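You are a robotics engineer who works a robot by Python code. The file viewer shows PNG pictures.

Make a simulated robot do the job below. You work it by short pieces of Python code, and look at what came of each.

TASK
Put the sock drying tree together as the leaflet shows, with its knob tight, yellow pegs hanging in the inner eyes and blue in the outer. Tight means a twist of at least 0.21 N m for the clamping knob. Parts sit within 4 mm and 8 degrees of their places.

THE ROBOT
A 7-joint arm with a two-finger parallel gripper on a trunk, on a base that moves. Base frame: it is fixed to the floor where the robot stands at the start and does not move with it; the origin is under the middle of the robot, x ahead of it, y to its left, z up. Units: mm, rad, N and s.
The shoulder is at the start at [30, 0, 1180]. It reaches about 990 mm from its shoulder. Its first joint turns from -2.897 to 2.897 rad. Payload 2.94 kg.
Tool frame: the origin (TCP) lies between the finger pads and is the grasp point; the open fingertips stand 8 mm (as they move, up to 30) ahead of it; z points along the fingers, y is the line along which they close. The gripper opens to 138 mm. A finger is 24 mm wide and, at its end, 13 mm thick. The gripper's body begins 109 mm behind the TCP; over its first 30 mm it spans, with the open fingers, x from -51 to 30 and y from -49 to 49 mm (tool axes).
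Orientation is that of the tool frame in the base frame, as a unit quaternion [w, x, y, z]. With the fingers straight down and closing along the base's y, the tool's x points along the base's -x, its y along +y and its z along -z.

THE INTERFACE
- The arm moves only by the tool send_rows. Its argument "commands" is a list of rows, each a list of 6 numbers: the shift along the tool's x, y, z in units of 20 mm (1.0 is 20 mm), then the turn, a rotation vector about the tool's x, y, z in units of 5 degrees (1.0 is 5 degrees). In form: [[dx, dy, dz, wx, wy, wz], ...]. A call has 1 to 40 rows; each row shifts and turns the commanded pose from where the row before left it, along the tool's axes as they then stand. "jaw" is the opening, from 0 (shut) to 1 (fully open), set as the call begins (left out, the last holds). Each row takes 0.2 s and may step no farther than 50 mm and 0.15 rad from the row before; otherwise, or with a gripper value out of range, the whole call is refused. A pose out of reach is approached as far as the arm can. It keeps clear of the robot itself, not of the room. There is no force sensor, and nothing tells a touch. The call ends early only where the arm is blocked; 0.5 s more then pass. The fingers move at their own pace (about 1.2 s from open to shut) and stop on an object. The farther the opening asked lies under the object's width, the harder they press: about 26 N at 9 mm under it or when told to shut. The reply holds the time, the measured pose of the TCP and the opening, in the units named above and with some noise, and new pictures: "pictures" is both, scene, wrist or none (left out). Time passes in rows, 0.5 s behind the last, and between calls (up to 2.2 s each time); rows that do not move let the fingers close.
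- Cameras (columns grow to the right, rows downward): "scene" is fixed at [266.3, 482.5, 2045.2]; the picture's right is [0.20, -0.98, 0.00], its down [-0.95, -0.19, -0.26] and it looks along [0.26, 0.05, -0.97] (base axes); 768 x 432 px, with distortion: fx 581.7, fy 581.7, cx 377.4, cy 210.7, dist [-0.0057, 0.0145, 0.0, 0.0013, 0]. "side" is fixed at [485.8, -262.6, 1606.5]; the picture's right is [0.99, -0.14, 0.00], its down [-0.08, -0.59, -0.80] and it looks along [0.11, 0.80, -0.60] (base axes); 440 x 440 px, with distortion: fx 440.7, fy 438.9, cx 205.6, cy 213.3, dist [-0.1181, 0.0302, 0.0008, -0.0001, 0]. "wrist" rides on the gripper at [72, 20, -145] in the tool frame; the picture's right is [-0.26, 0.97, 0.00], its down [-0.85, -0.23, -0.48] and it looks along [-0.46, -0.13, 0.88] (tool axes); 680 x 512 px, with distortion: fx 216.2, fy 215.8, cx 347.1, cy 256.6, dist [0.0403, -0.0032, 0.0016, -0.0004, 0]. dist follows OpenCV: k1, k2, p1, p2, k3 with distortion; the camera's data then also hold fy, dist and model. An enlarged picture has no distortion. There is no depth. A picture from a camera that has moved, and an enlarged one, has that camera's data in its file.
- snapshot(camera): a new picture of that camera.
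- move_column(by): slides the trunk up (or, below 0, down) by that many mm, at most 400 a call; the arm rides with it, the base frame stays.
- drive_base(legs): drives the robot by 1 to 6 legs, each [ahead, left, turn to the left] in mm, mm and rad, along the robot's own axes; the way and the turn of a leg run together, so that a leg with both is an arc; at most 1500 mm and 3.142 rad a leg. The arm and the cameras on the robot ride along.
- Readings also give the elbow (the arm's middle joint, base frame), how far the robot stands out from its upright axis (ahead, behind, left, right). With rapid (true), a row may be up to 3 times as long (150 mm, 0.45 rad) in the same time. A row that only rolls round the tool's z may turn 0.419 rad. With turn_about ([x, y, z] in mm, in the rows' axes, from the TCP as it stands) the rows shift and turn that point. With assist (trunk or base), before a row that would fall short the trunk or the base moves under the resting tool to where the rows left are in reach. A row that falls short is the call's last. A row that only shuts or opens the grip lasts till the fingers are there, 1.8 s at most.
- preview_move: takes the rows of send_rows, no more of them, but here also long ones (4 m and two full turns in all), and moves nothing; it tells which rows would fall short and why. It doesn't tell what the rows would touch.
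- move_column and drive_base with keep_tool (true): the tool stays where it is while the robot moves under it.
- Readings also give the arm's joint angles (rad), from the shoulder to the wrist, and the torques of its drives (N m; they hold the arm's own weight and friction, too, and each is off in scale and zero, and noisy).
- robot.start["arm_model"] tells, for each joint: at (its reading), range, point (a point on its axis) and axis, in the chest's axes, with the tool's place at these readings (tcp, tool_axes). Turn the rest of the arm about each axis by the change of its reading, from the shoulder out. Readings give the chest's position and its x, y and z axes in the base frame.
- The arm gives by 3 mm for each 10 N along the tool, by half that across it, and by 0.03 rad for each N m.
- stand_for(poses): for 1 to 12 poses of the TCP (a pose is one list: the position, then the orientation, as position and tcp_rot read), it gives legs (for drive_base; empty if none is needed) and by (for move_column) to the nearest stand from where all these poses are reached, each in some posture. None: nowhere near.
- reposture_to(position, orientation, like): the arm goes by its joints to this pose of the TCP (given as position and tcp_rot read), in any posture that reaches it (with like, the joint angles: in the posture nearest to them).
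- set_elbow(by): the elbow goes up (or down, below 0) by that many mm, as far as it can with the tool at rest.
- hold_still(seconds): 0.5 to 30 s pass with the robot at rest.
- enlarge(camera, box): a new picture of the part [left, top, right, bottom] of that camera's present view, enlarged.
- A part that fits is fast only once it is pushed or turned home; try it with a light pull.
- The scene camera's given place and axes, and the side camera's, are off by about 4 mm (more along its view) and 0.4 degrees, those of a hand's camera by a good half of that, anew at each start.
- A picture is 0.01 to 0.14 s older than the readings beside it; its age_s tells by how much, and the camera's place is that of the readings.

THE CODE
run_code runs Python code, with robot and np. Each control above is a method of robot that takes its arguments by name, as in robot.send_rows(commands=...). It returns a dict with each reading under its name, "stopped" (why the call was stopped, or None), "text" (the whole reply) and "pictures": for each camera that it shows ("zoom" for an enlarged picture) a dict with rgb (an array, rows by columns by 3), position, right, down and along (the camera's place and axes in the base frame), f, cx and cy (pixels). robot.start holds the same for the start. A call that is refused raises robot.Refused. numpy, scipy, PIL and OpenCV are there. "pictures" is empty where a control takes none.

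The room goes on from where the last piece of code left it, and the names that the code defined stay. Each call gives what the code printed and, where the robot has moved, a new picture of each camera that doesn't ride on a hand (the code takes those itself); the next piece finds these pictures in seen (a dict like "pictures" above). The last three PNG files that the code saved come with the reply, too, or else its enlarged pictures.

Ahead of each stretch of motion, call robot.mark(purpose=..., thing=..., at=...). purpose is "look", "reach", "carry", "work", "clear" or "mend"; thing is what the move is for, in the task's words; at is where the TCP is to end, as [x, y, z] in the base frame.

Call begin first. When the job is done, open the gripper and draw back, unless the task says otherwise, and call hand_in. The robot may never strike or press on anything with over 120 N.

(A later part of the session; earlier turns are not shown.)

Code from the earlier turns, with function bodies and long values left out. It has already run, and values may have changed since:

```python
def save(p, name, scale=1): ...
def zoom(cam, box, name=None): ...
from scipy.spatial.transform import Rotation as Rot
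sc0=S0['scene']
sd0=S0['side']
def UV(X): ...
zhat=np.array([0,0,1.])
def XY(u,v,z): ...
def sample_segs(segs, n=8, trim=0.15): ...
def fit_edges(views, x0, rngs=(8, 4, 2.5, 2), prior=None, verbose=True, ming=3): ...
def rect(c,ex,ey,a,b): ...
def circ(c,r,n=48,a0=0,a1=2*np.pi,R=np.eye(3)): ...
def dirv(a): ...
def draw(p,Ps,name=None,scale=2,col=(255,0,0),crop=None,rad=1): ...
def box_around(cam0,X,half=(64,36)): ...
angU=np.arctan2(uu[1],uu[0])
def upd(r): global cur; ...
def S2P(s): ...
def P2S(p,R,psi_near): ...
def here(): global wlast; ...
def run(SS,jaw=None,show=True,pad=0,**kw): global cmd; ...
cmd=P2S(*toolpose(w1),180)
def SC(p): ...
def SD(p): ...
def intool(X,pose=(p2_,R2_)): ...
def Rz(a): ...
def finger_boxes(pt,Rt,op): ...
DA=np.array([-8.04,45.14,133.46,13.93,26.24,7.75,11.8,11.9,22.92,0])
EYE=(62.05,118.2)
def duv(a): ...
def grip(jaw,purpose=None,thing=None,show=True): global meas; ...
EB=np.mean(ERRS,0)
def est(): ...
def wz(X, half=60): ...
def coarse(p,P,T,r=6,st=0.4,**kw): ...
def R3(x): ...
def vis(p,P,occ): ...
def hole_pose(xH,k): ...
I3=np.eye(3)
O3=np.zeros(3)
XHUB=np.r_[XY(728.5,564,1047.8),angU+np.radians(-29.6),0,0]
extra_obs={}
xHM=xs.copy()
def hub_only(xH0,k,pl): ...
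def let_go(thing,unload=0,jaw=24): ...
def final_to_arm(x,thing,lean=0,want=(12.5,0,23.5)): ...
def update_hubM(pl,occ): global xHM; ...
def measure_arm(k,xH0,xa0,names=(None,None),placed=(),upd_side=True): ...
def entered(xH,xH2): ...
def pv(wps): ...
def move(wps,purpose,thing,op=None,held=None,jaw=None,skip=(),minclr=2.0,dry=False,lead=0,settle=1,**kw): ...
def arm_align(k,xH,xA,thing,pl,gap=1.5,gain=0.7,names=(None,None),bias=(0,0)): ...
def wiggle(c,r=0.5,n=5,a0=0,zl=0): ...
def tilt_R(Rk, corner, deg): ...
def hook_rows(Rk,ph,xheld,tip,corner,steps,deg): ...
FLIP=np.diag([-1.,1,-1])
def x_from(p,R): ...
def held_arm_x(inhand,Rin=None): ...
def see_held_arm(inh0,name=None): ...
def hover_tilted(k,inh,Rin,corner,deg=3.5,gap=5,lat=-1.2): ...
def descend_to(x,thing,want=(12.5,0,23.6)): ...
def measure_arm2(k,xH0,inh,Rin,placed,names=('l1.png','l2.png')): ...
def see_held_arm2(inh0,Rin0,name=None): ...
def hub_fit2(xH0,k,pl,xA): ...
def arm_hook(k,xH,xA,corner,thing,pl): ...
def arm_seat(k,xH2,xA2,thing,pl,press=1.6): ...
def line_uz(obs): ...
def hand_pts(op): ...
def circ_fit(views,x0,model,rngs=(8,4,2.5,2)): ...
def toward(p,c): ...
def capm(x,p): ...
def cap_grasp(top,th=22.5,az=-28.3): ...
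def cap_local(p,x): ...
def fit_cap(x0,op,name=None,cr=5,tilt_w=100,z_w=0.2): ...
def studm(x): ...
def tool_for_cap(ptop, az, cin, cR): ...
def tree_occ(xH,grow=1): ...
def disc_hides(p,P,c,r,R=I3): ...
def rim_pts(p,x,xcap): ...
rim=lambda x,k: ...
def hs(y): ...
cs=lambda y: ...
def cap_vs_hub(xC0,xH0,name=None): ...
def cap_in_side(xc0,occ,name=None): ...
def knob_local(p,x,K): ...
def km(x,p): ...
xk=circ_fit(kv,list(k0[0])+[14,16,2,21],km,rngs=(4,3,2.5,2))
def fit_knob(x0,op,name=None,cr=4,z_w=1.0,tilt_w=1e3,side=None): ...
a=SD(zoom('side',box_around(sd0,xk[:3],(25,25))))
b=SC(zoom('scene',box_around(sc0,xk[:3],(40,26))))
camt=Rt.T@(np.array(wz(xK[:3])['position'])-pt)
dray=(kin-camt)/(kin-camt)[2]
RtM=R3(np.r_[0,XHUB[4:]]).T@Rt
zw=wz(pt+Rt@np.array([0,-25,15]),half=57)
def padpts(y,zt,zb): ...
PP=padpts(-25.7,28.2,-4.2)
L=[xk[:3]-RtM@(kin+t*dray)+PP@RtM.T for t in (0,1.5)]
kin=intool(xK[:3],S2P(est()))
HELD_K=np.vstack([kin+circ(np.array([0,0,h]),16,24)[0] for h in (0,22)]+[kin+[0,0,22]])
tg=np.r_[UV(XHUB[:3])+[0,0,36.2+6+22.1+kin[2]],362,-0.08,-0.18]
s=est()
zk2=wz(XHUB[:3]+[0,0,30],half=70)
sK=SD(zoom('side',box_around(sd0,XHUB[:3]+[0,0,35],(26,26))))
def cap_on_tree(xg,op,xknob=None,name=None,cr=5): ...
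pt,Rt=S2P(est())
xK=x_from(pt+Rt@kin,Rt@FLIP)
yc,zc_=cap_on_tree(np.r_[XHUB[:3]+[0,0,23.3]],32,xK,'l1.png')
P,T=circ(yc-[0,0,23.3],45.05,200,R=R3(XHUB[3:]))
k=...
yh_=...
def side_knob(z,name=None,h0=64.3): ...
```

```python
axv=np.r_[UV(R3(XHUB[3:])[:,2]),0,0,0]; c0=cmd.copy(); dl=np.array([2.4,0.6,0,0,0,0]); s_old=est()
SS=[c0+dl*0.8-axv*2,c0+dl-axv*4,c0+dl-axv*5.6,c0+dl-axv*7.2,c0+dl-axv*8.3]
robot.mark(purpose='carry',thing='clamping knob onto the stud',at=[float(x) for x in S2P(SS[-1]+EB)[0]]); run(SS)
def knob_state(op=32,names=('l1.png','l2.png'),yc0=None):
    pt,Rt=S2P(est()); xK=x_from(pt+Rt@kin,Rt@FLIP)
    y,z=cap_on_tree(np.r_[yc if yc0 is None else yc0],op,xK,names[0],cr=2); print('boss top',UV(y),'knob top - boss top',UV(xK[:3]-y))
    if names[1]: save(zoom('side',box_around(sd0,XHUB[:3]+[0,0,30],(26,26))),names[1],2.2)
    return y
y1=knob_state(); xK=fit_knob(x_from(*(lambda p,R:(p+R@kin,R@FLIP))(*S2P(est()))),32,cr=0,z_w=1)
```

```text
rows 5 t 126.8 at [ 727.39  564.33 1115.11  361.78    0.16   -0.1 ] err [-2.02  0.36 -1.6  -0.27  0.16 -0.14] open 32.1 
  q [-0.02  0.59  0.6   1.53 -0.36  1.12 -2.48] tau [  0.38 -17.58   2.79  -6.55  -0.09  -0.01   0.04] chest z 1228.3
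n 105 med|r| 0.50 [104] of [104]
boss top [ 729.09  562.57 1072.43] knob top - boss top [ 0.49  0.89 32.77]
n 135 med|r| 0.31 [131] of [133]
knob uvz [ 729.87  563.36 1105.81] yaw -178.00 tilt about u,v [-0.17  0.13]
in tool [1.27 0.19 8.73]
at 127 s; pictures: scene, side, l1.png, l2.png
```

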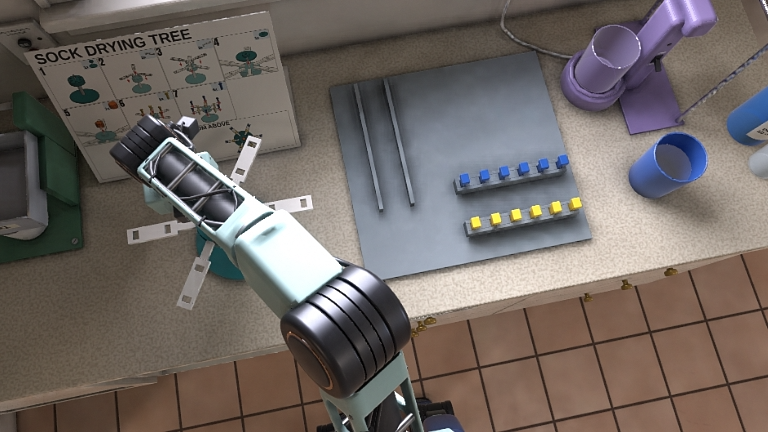

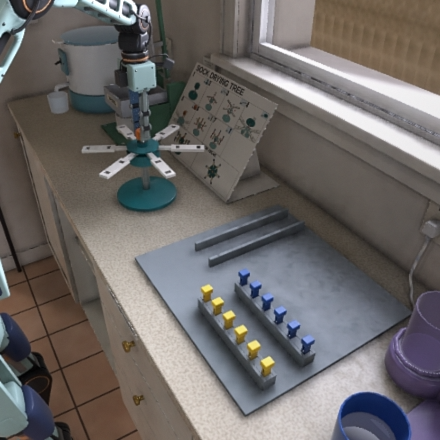

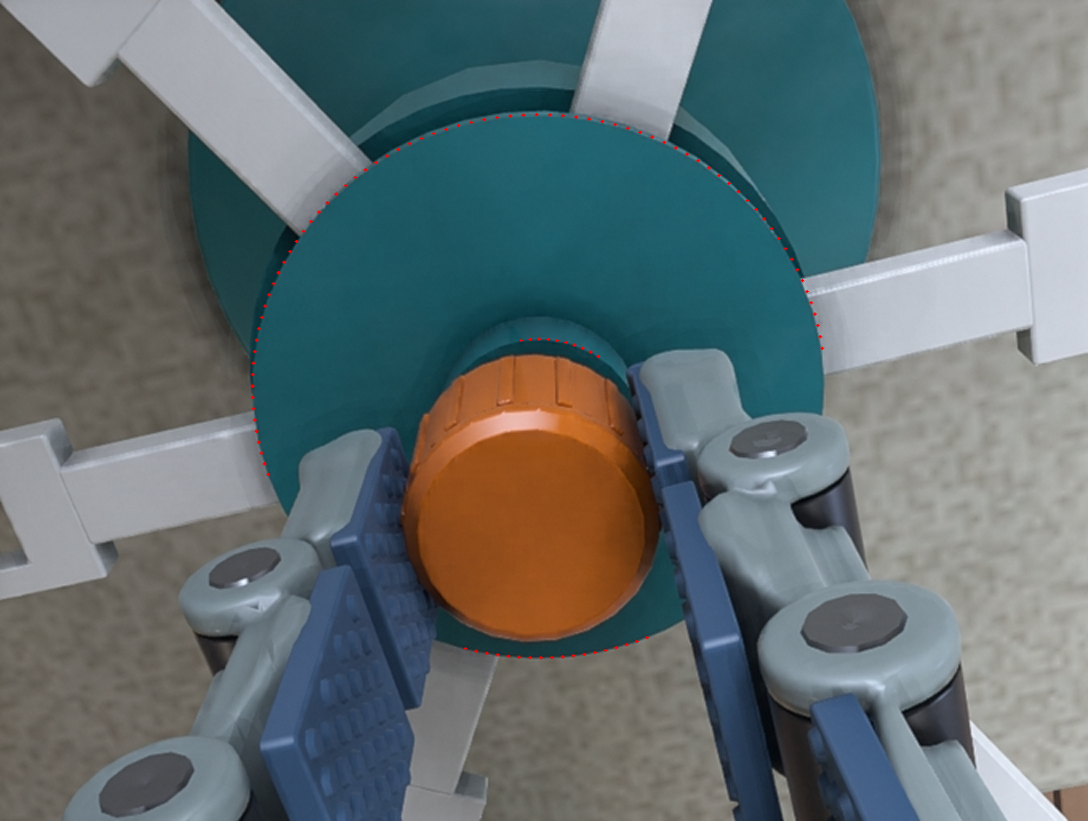

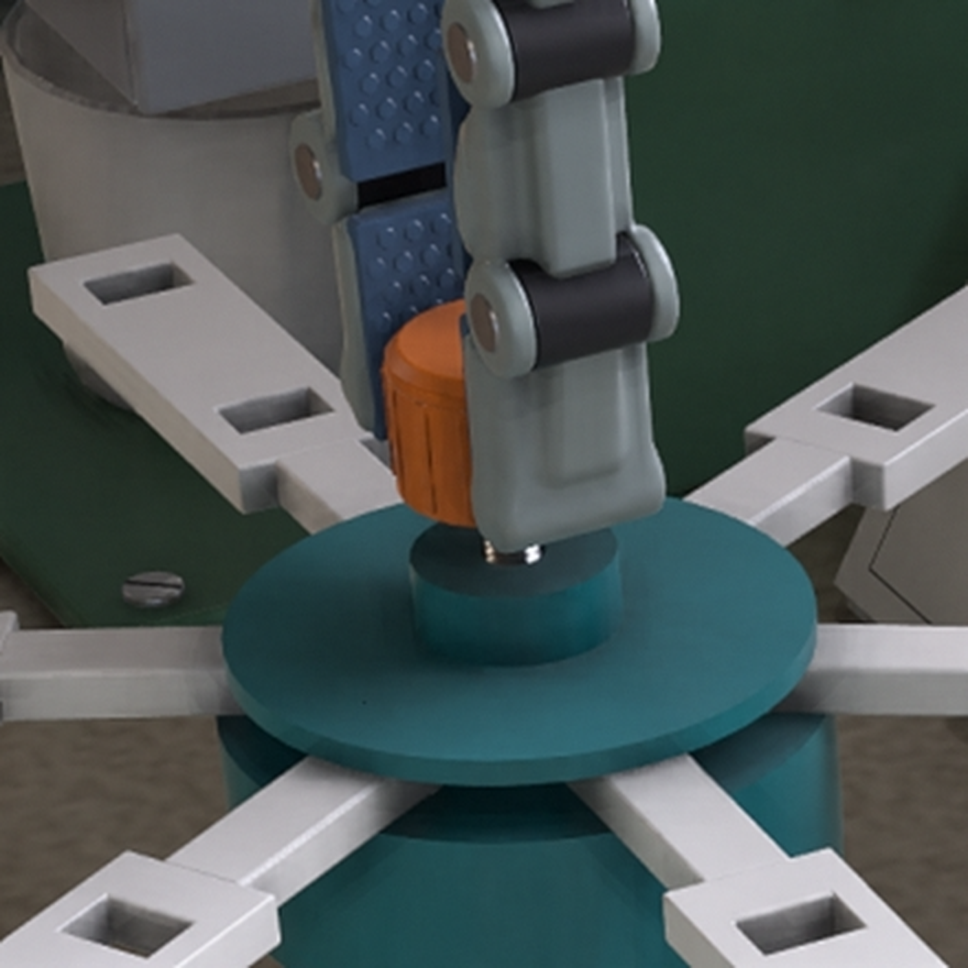

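```python
import inspect
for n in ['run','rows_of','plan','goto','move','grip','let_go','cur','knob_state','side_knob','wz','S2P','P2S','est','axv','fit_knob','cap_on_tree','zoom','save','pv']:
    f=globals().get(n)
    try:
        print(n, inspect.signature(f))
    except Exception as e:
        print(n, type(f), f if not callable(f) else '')
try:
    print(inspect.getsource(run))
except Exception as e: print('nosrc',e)
print(cmd, EB, est())
print({k:(v if k!='r' else None) for k,v in cur.items()} if isinstance(cur,dict) else cur)
```

```text
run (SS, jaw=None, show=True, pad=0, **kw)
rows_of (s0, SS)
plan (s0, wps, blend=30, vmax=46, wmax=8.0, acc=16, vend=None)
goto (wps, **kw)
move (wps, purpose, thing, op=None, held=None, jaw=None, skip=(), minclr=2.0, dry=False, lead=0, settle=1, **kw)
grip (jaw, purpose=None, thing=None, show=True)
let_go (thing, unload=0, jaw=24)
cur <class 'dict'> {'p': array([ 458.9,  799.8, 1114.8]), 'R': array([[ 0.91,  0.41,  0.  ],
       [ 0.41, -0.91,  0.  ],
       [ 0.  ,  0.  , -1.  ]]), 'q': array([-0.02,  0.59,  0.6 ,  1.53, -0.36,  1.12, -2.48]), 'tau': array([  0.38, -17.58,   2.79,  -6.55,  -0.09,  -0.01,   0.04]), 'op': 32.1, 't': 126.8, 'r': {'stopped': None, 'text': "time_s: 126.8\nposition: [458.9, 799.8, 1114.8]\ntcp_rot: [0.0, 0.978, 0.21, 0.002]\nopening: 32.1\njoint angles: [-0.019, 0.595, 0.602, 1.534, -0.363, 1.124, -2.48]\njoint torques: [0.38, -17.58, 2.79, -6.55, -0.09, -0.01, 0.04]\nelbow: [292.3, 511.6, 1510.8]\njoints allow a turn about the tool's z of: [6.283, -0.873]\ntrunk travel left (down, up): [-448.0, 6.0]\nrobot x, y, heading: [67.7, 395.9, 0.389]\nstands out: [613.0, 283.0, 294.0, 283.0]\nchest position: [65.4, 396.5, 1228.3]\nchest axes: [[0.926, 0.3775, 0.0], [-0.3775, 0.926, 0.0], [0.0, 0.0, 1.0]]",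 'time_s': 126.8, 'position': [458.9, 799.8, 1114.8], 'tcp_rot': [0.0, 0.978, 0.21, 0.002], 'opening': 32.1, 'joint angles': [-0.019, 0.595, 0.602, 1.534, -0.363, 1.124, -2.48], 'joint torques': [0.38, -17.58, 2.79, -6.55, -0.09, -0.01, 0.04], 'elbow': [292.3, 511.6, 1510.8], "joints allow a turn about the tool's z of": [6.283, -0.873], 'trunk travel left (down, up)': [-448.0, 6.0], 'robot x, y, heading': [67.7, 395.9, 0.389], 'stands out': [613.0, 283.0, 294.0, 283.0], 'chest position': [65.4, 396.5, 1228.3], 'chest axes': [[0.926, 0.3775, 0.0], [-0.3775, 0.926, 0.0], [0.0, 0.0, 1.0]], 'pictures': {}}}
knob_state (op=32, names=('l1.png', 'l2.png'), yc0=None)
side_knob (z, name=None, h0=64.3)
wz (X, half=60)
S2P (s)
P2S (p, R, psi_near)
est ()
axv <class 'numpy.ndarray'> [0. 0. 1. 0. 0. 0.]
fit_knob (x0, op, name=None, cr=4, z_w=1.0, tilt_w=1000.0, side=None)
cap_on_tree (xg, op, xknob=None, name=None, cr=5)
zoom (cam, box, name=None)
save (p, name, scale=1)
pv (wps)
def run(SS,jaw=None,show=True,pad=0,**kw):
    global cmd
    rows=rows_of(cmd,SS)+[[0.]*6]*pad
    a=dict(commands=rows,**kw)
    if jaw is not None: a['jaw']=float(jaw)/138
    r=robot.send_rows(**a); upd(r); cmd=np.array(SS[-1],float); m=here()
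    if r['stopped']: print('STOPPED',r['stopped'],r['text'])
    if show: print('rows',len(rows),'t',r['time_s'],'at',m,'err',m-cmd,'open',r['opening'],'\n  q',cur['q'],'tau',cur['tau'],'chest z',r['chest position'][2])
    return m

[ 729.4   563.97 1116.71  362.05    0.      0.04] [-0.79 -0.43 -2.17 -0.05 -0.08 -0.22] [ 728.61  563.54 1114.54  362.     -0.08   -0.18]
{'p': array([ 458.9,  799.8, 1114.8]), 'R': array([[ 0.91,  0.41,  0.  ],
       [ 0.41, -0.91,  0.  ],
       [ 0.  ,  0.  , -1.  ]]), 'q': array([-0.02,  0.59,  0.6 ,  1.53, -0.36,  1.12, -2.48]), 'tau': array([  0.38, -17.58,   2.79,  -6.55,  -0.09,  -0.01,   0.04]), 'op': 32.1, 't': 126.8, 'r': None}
at 127 s; pictures: none, as the robot has not moved
```

```python
pw=robot.snapshot(camera='wrist')['pictures']['wrist']; save(pw,'a1.png')
ps=robot.snapshot(camera='side')['pictures']['side']; save(ps,'a2.png',2)
pc=robot.snapshot(camera='scene')['pictures']['scene']; save(pc,'a3.png')
```

```text
at 127 s; pictures: a1.png, a2.png, a3.png
```

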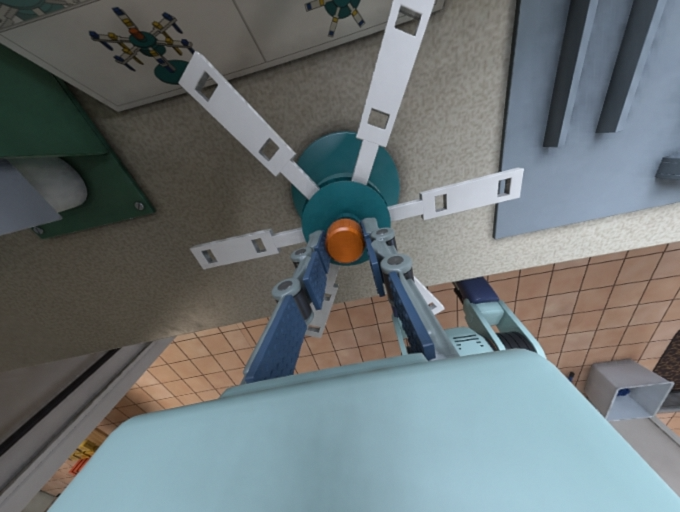

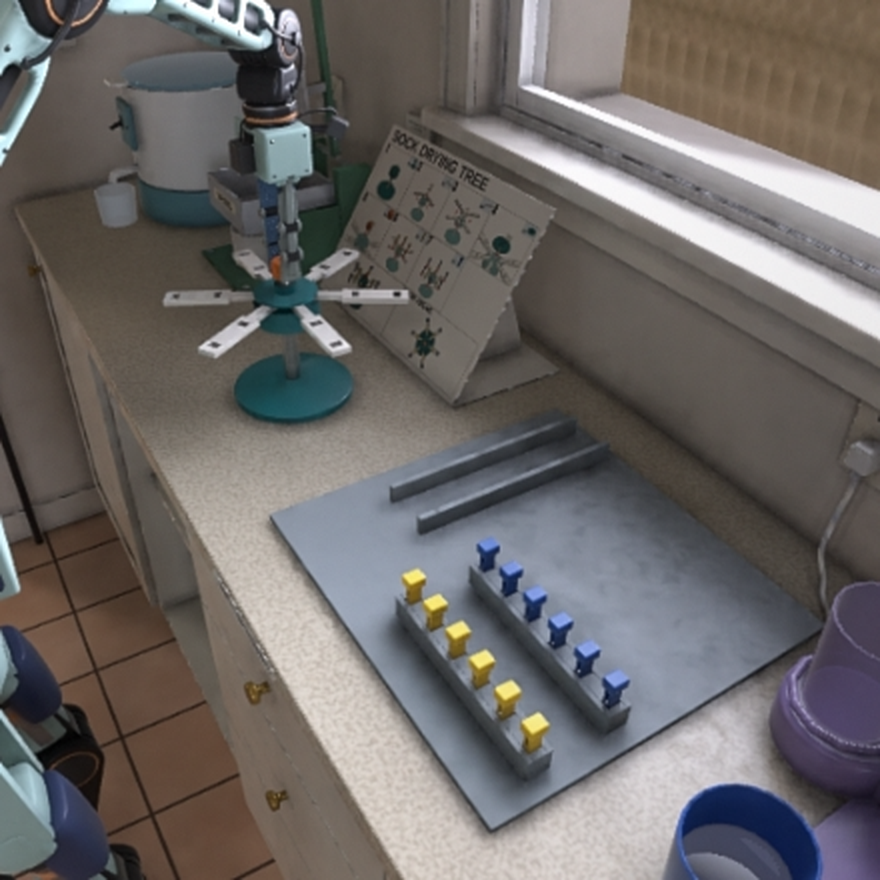

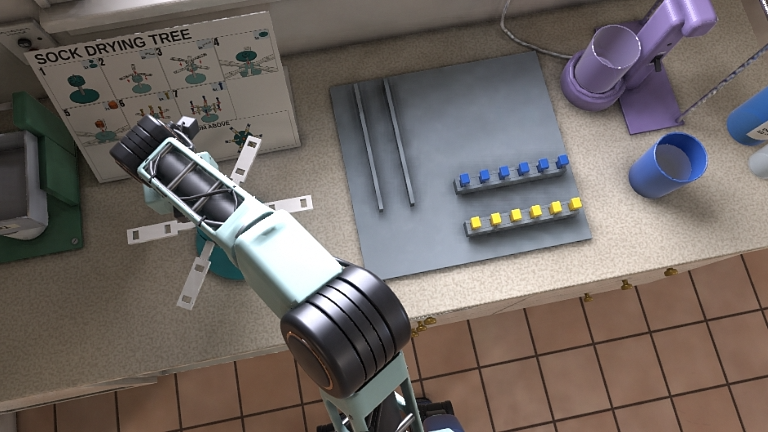

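```python
robot.mark(purpose='work',thing='clamping knob',at=[float(x) for x in S2P(est()-[0,0,3,0,0,0])[0]])
m=run([cmd-[0,0,1.5,0,0,0],cmd-[0,0,3,0,0,0]])
y1=knob_state(yc0=y1)
```

```text
rows 2 t 127.6 at [ 725.34  566.7  1112.24  361.86   -0.01   -0.11] err [-4.07  2.73 -1.48 -0.19 -0.02 -0.15] open 32.1 
  q [-0.02  0.6   0.6   1.54 -0.37  1.12 -2.48] tau [  0.23 -16.77   2.83  -6.82  -0.12  -0.17   0.05] chest z 1228.3
n 94 med|r| 0.59 [93] of [93]
boss top [ 729.4   561.96 1072.93] knob top - boss top [ 0.18  1.51 29.26]
at 128 s; pictures: scene, side, l1.png, l2.png
```

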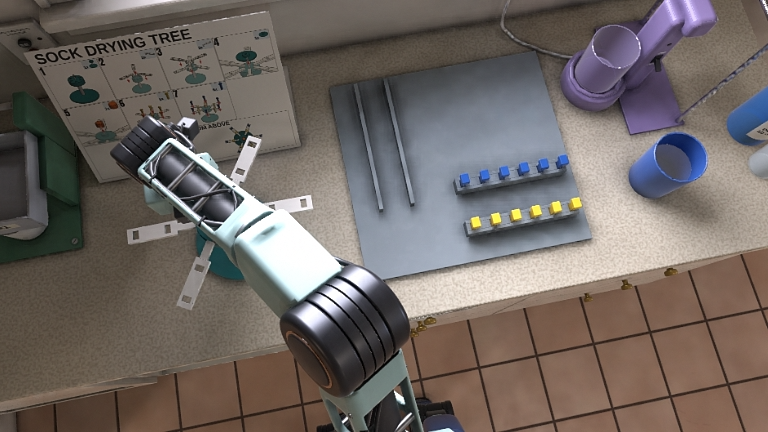

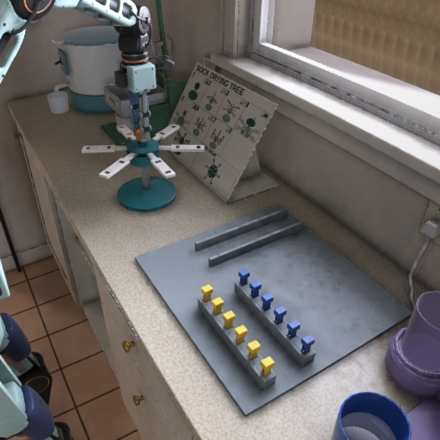

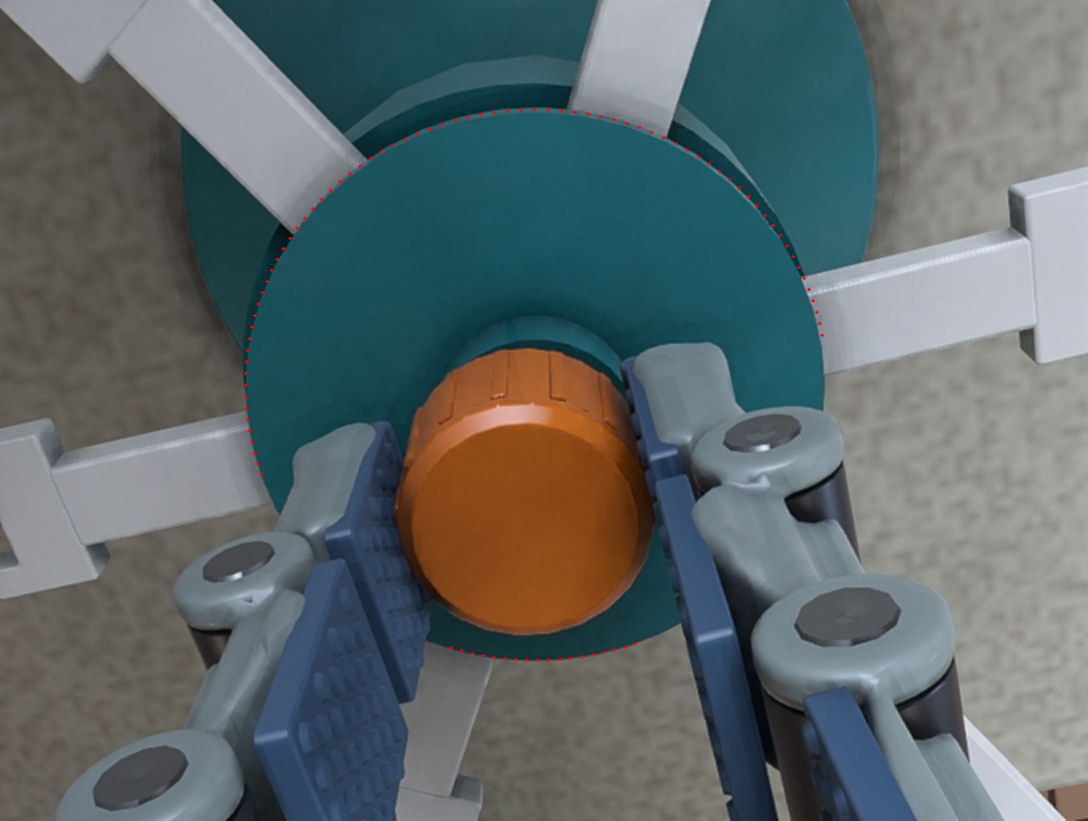

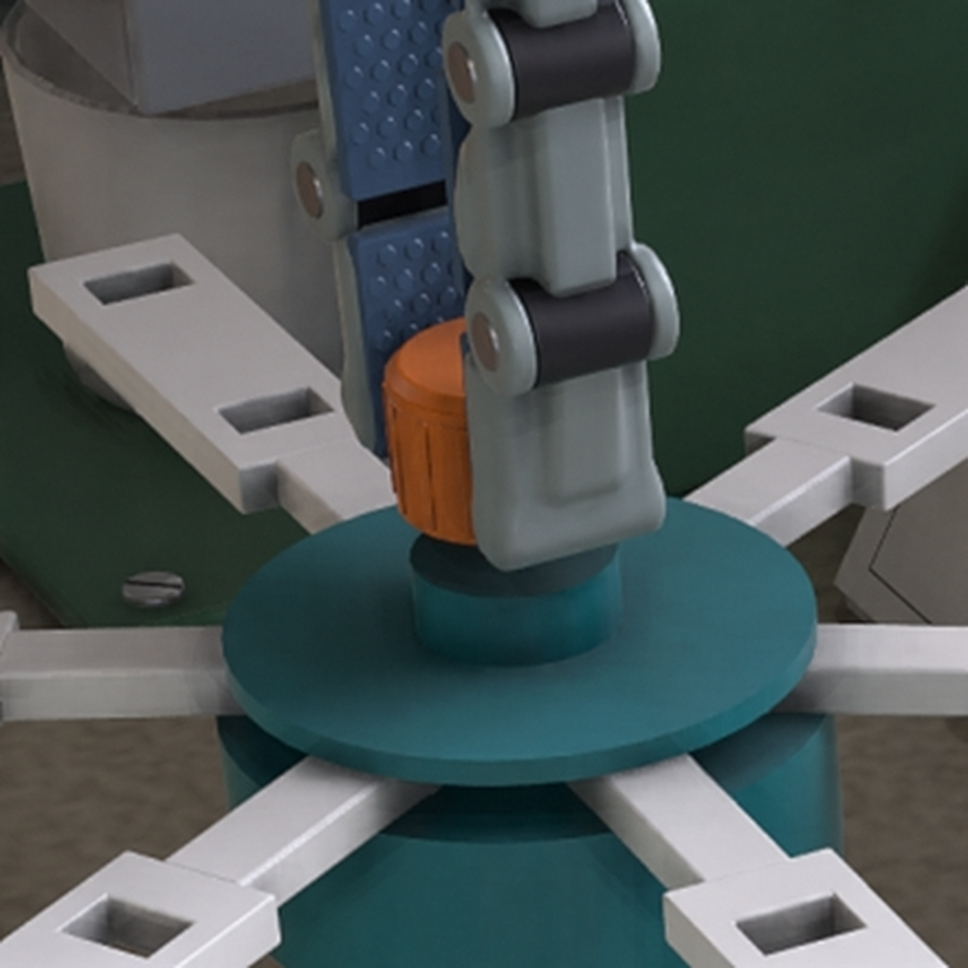

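```python
d=np.array([0,-0.5,-2.5,0,0,0])
robot.mark(purpose='work',thing='clamping knob',at=[float(x) for x in S2P(est()+d)[0]])
m=run([cmd+d/2,cmd+d])
y1=knob_state(yc0=y1)
```

```text
rows 2 t 128.4 at [ 726.02  564.68 1110.18  361.83    0.11   -0.13] err [-3.38  1.21 -1.04 -0.21  0.1  -0.17] open 32.1 
  q [-0.02  0.6   0.6   1.54 -0.37  1.11 -2.48] tau [ -0.32 -16.88   2.97  -7.34  -0.1   -0.15   0.03] chest z 1228.3
n 94 med|r| 0.60 [93] of [93]
boss top [ 729.59  561.87 1072.14] knob top - boss top [-0.01  1.09 27.56]
at 128 s; pictures: scene, side, l1.png, l2.png
```

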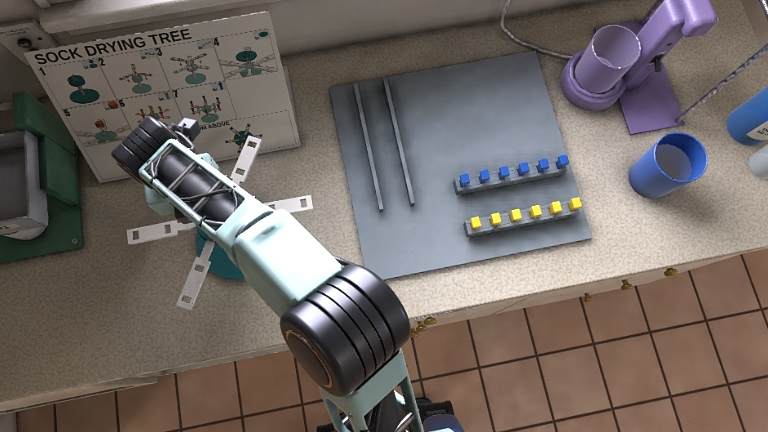

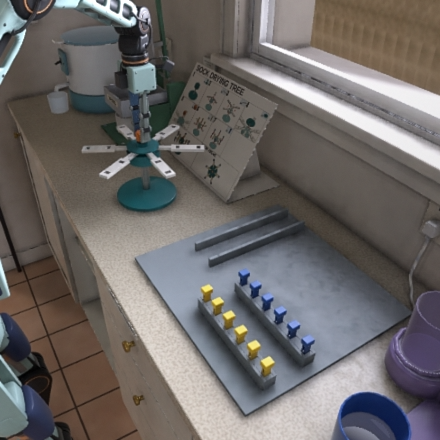

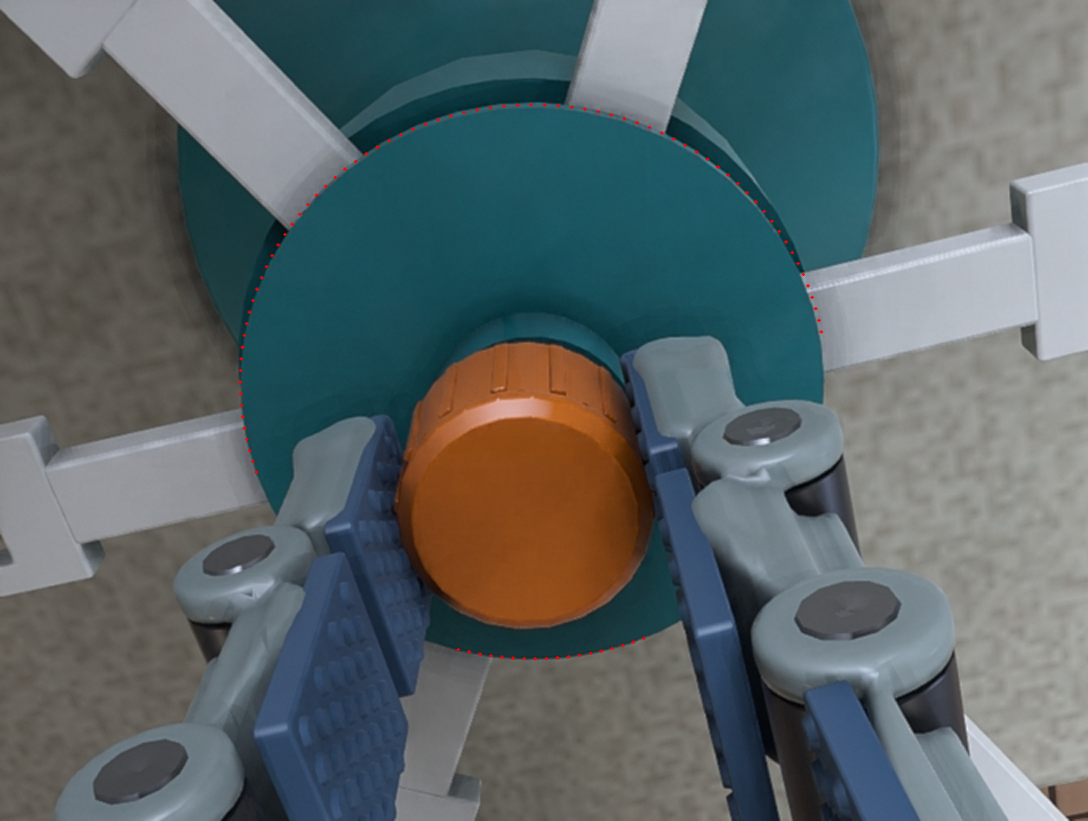

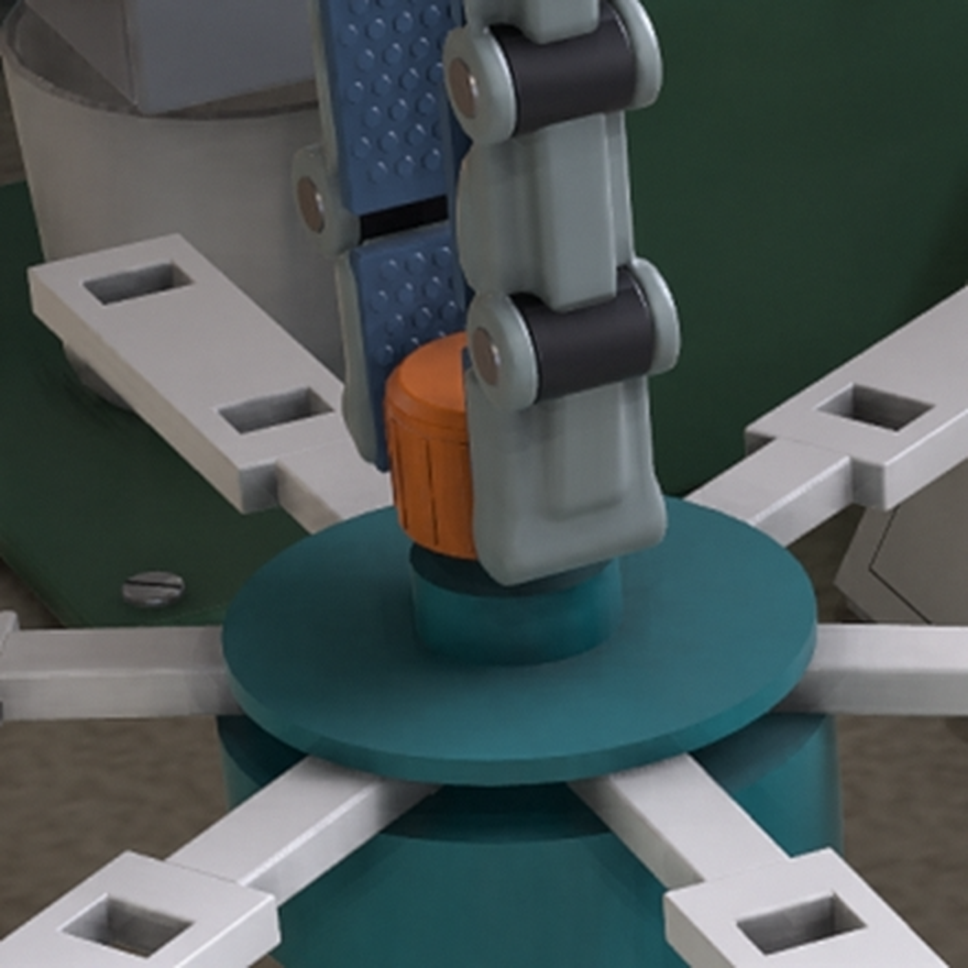

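```python
d=np.array([0,-0.2,-2.5,0,0,0])
robot.mark(purpose='work',thing='clamping knob',at=[float(x) for x in S2P(est()+d)[0]])
m=run([cmd+d/2,cmd+d])
y1=knob_state(yc0=y1)
```

```text
rows 2 t 129.0 at [ 725.1   564.43 1107.96  361.91    0.05   -0.1 ] err [-4.3   1.16 -0.75 -0.13  0.05 -0.14] open 32.1 
  q [-0.02  0.6   0.6   1.54 -0.37  1.11 -2.48] tau [ -0.36 -16.28   2.71  -6.2   -0.3   -0.4    0.14] chest z 1228.3
n 93 med|r| 0.58 [92] of [92]
boss top [ 729.86  561.94 1071.27] knob top - boss top [-0.28  0.82 25.93]
at 129 s; pictures: scene, side, l1.png, l2.png
```

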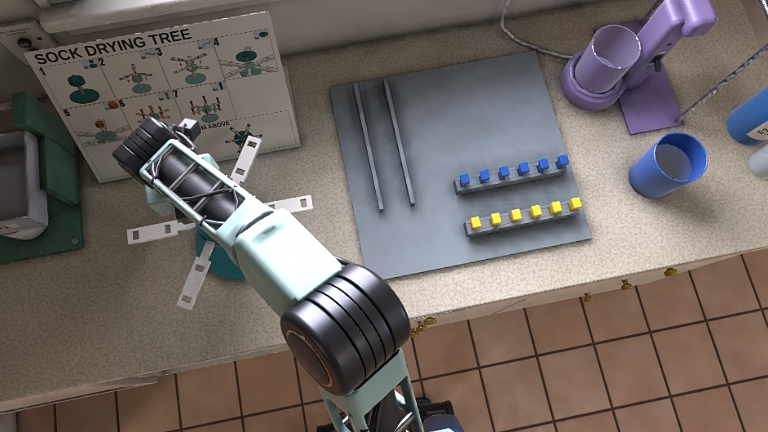

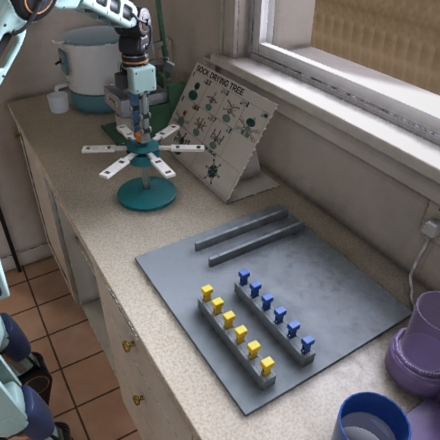

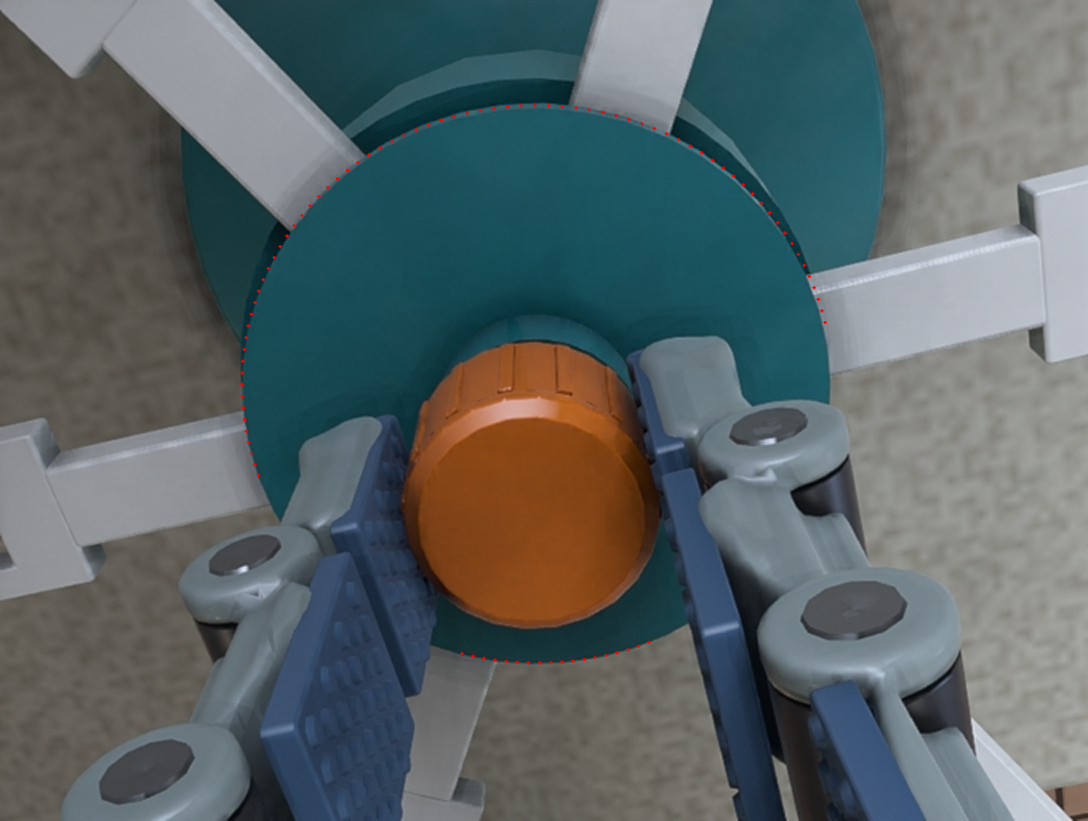

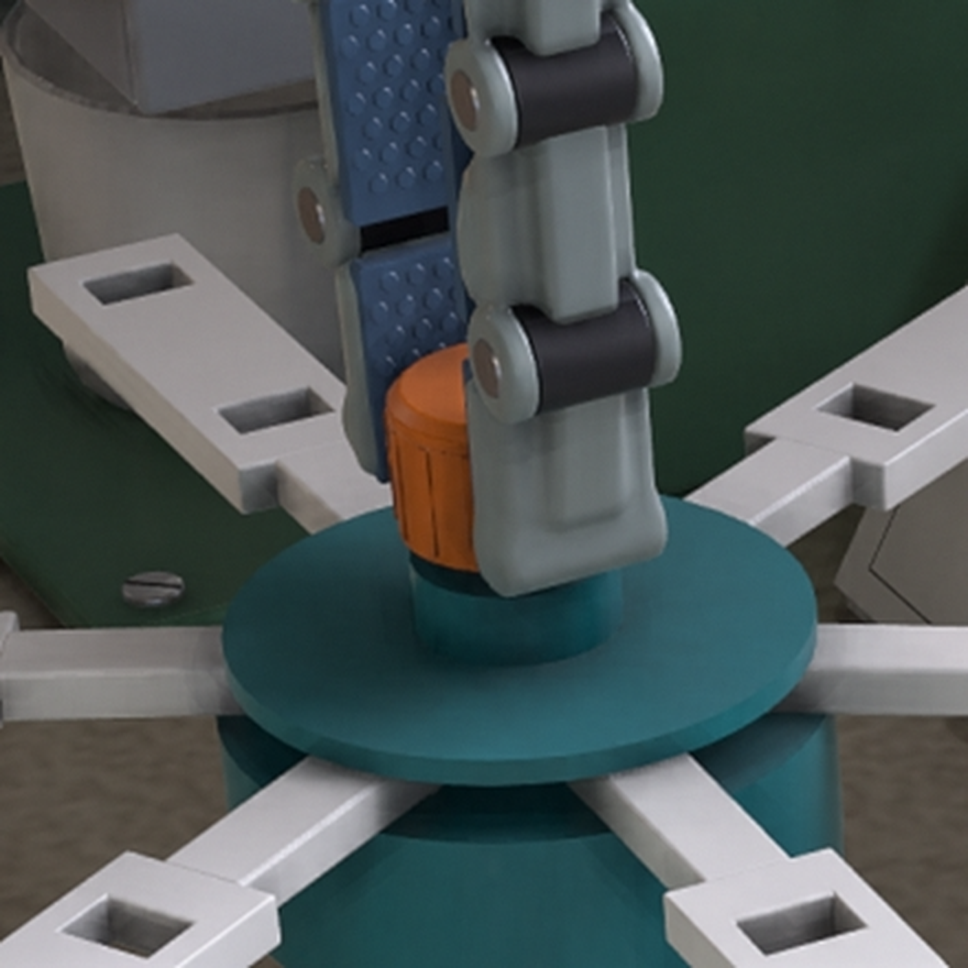

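```python
zs_prev=zoom('side',box_around(sd0,XHUB[:3]+[0,0,30],(26,26)))
d=np.array([0,0,-2.0,0,0,0])
robot.mark(purpose='work',thing='clamping knob',at=[float(x) for x in S2P(est()+d)[0]])
m=run([cmd+d/2,cmd+d])
y1=knob_state(yc0=y1)
```

```text
rows 2 t 129.5 at [ 725.06  564.4  1107.93  361.91    0.07   -0.12] err [-4.35  1.13  1.22 -0.13  0.06 -0.16] open 32.1 
  q [-0.02  0.61  0.6   1.54 -0.37  1.11 -2.48] tau [  0.4  -13.93   1.84  -5.5   -0.47  -0.65   0.05] chest z 1227.6
n 93 med|r| 0.57 [92] of [92]
boss top [ 729.86  561.96 1069.28] knob top - boss top [-0.28  0.8  25.91]
at 130 s; pictures: scene, side, l1.png, l2.png
```

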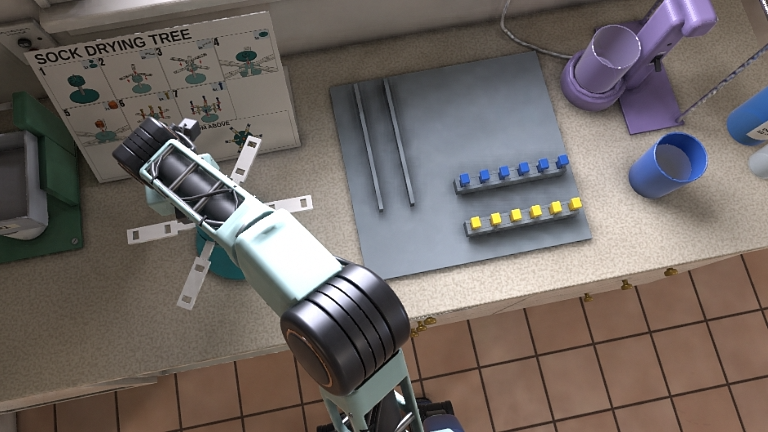

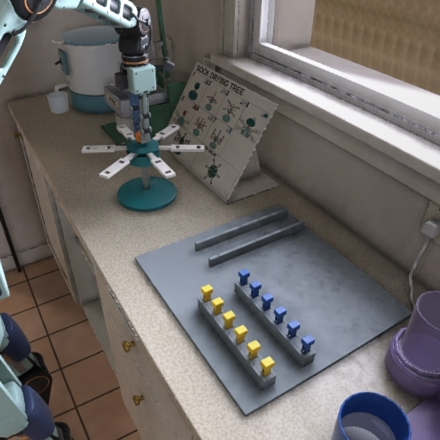

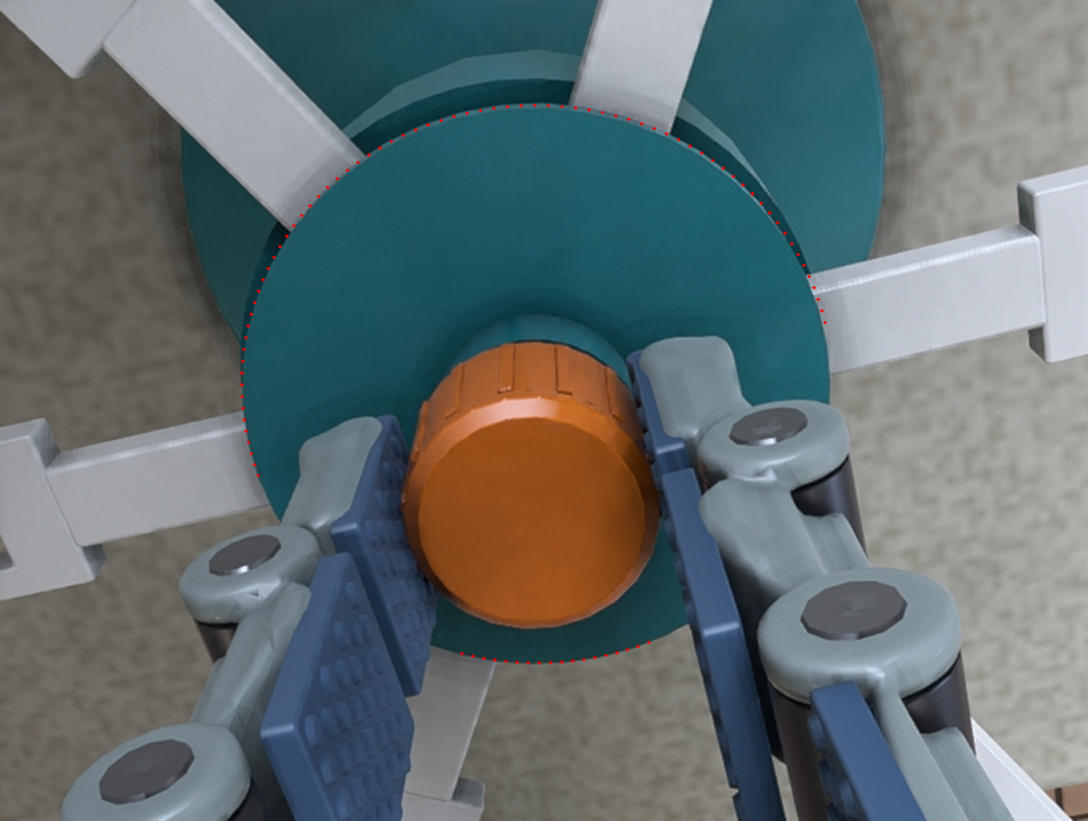

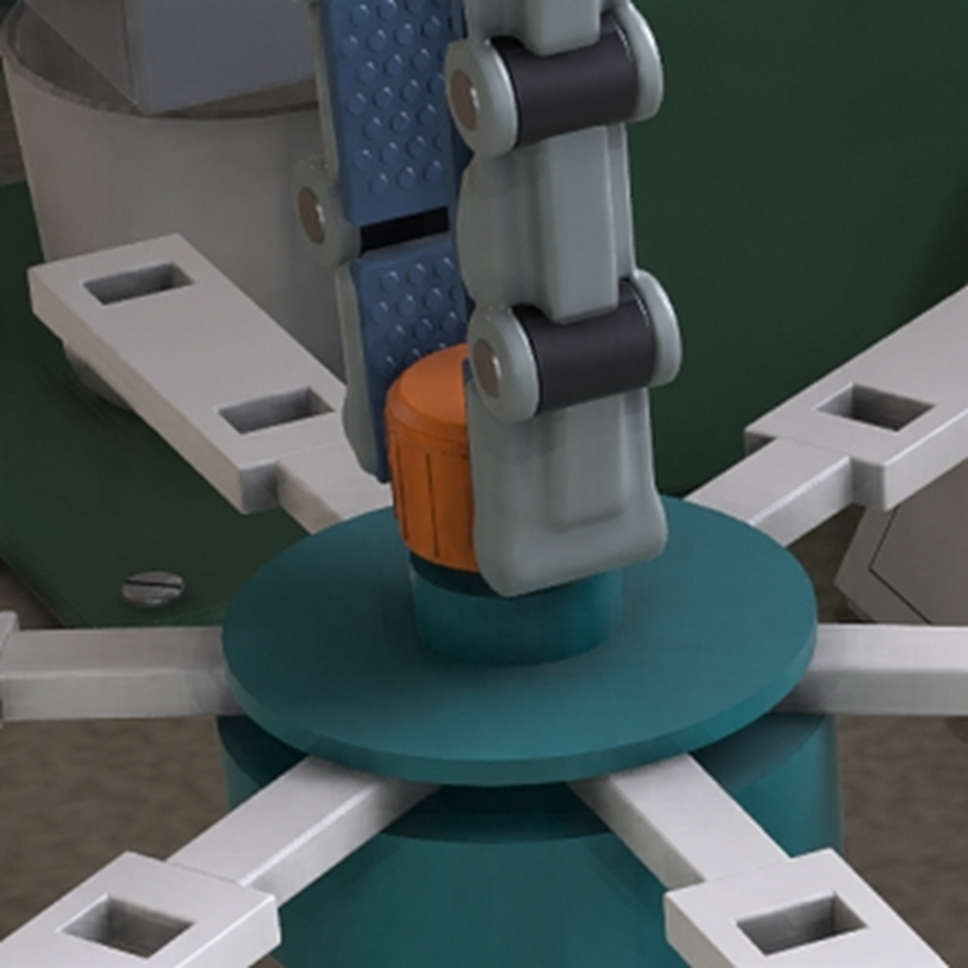

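```python
ECC=np.array([0.85,0.05,0.])
for rows in ([[0,0,0,0,0,4.7]]*13,[[0,0,0.005,0,0,4.7]]*13):
    try:
        r=robot.preview_move(commands=rows,turn_about=[float(x) for x in ECC]); print(r['text'][:600])
    except Exception as e: print('refused',e)
print(S2P(cmd)[1], EYE, XHUB, xHM)
```

```text
every row is in reach
every row is in reach
[[ 0.91  0.41 -0.  ]
 [ 0.41 -0.91  0.  ]
 [ 0.   -0.   -1.  ]] (62.05, 118.2) [ 458.42  797.27 1049.2    -0.12   -0.      0.  ] [ 457.72  798.49 1048.68   -0.12    0.      0.  ]
at 130 s; pictures: scene, side
```

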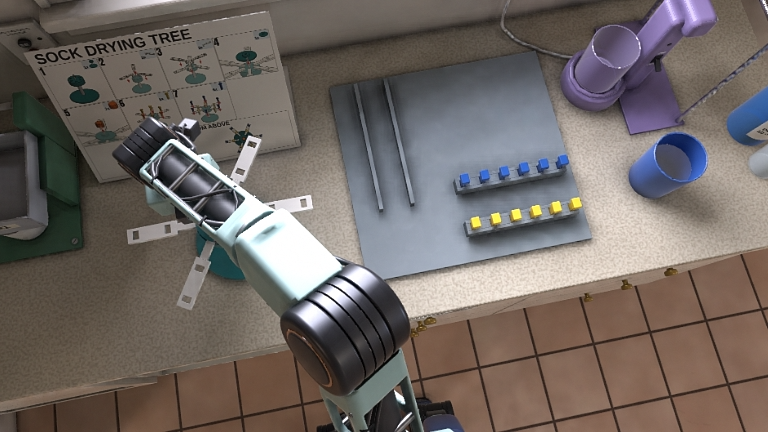

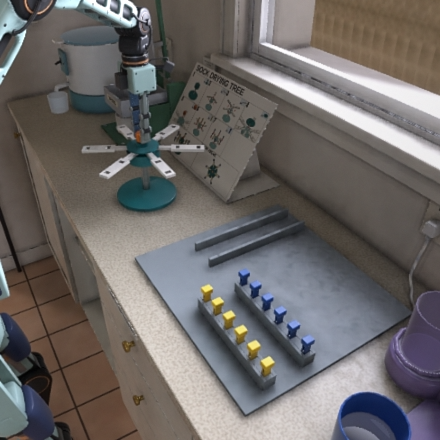

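```python
def arm_top_edges(n=6):
    s0,s1,s2,wn,ww,th=DA[:6]; ex,ey=np.eye(3)[:2]
    segs=rect(np.array([(s1+s2)/2,0,0]),ex,ey,s2-s1,ww)
    segs=[segs[0],segs[2],segs[3]]
    P,T=sample_segs(segs[:2],14,0.05); P2,T2=sample_segs(segs[2:],6); Ps=[P,P2]; Ts=[T,T2]
    for e in EYE:
        p_,t_=sample_segs(rect(np.array([e,0,0]),ex,ey,10.45,15.6),4,0.22); Ps.append(p_); Ts.append(t_)
    return np.vstack(Ps),np.vstack(Ts)
ATP,ATT=arm_top_edges()
def arm_pose(x,k,droop):
    Rk,ph=hole_pose(x,k); return ph+Rk@[0,0,7.75],Rk@Rot.from_rotvec([0,droop,0]).as_matrix()
def hand_occ():
    pt,Rt=S2P(est()); return finger_boxes(pt,Rt,cur['op'])+[(pt+Rt@np.array([-10,0,-190]),Rt,[75,60,85])]
def tree_side(x0,name=None,cams=('side',),rngs=(6,3,2,2),tilt_w=300):
    # x: hub xyz, yaw, tilts, droop
    V=[]; occ=hand_occ()+[(x0[:3]+[0,0,22],I3,[20,20,24])]
    if 'side' in cams: V.append(SD(zoom('side',box_around(sd0,xHM[:3],(72,40)))))
    if 'scene' in cams: V.append(SC(zoom('scene',box_around(sc0,xHM[:3],(105,100)))))
    def pts(x):
        o=[arm_pose(x[:6],k,x[6]) for k in range(6)]
        return np.vstack([p+ATP@R.T for p,R in o]),np.vstack([ATT@R.T for p,R in o])
    fs=[]
    for z in V:
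        k=vis(z,pts(x0)[0],occ)&~disc_hides(z,pts(x0)[0],x0[:3]+[0,0,12],45)
        fs.append(lambda x,z=z,k=k:(z,pts(x)[0][k],pts(x)[1][k]))
    x=fit_edges(fs,x0,rngs=rngs,prior=lambda x:np.r_[(x[2]-xHM[2])*(20 if len(V)==1 else 0.5),(x[4:6]-xHM[4:6])*tilt_w],ming=4)
    if name: draw(V[0],fs[0](x)[1],name,scale=1.4)
    print('tree',UV(x[:3]),'yaw %.2f'%np.degrees(x[3]-angU),'tilt',np.degrees(x[4:6]),'droop %.2f'%np.degrees(x[6]))
    return x
xT0=tree_side(np.r_[xHM,0.02],'a1.png')
```

```text
n 386 med|r| 0.25 [383] of [392]
tree [ 727.25  565.18 1048.69] yaw -29.20 tilt [0.18 0.15] droop 1.27
at 130 s; pictures: a1.png
```

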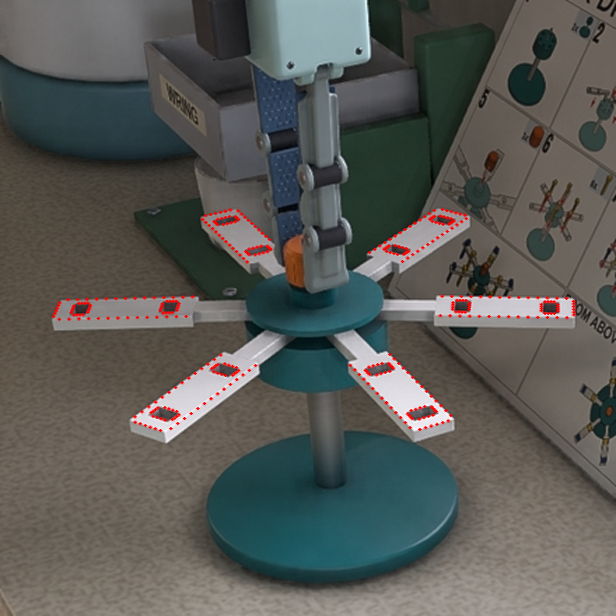

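```python
def twist(deg,dz=0,steps=None,purpose='work',jaw=None,ecc=None):
    # deg>0: clockwise seen from above (about tool +z)
    global cmd
    ecc=ECC if ecc is None else np.array(ecc,float)
    if steps is None:
        n=1
        while True:
            st=np.minimum(np.minimum(9*np.arange(1,n+1),9*np.arange(n,0,-1)),23.5)
            if st.sum()>=abs(deg): break
            n+=1
        steps=st*deg/st.sum()
    steps=np.array(steps,float)
    p,R=S2P(cmd); c=p+R@ecc; R1=R@Rz(np.radians(steps.sum())); p1=c+R[:,2]*dz-R1@ecc
    s1=P2S(p1,R1,cmd[3]-steps.sum())
    robot.mark(purpose=purpose,thing='clamping knob',at=[float(x) for x in S2P(s1+EB)[0]])
    kw={} if jaw is None else dict(jaw=jaw/138)
    if np.any(ecc): kw['turn_about']=[float(x) for x in ecc]
    try:
        rows=[[0,0,float(dz*s/steps.sum()/20),0,0,float(s/5)] for s in steps]
        r=robot.send_rows(commands=rows,**kw)
    except robot.Refused as e:
        print('refused:',e)
        small=np.abs(steps)<8.5
        if not small.any(): raise
        rows=[[0,0,float(dz/small.sum()/20) if sm else 0,0,0,float(s/5)] for s,sm in zip(steps,small)]
        r=robot.send_rows(commands=rows,**kw)
    upd(r); cmd=s1; m=here()
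    if r['stopped']: print('STOPPED',r['stopped'],r['text'])
    print('rows',len(rows),'t',r['time_s'],'at',m,'err',m-cmd,'open',r['opening'],'\n  q',cur['q'],'tau',cur['tau'])
    return m
m=twist(160,dz=0.6)
y1=knob_state(yc0=y1+[0,0,1])
xT=tree_side(xT0)
```

```text
rows 9 t 131.7 at [ 730.68  564.44 1108.67  202.19   -0.08    0.13] err [-0.38  0.92  2.55  0.15 -0.09  0.09] open 32.1 
  q [-0.45  0.54 -0.03  1.53  0.02  1.07  0.02] tau [  0.71 -14.17  -1.4   -6.12  -0.27  -1.34   0.1 ]
n 93 med|r| 0.58 [92] of [92]
boss top [ 728.8   561.99 1069.04] knob top - boss top [ 0.51  0.78 25.56]
n 375 med|r| 0.26 [372] of [377]
tree [ 727.27  565.13 1048.69] yaw -29.23 tilt [0.18 0.15] droop 1.26
at 132 s; pictures: scene, side, l1.png, l2.png
```

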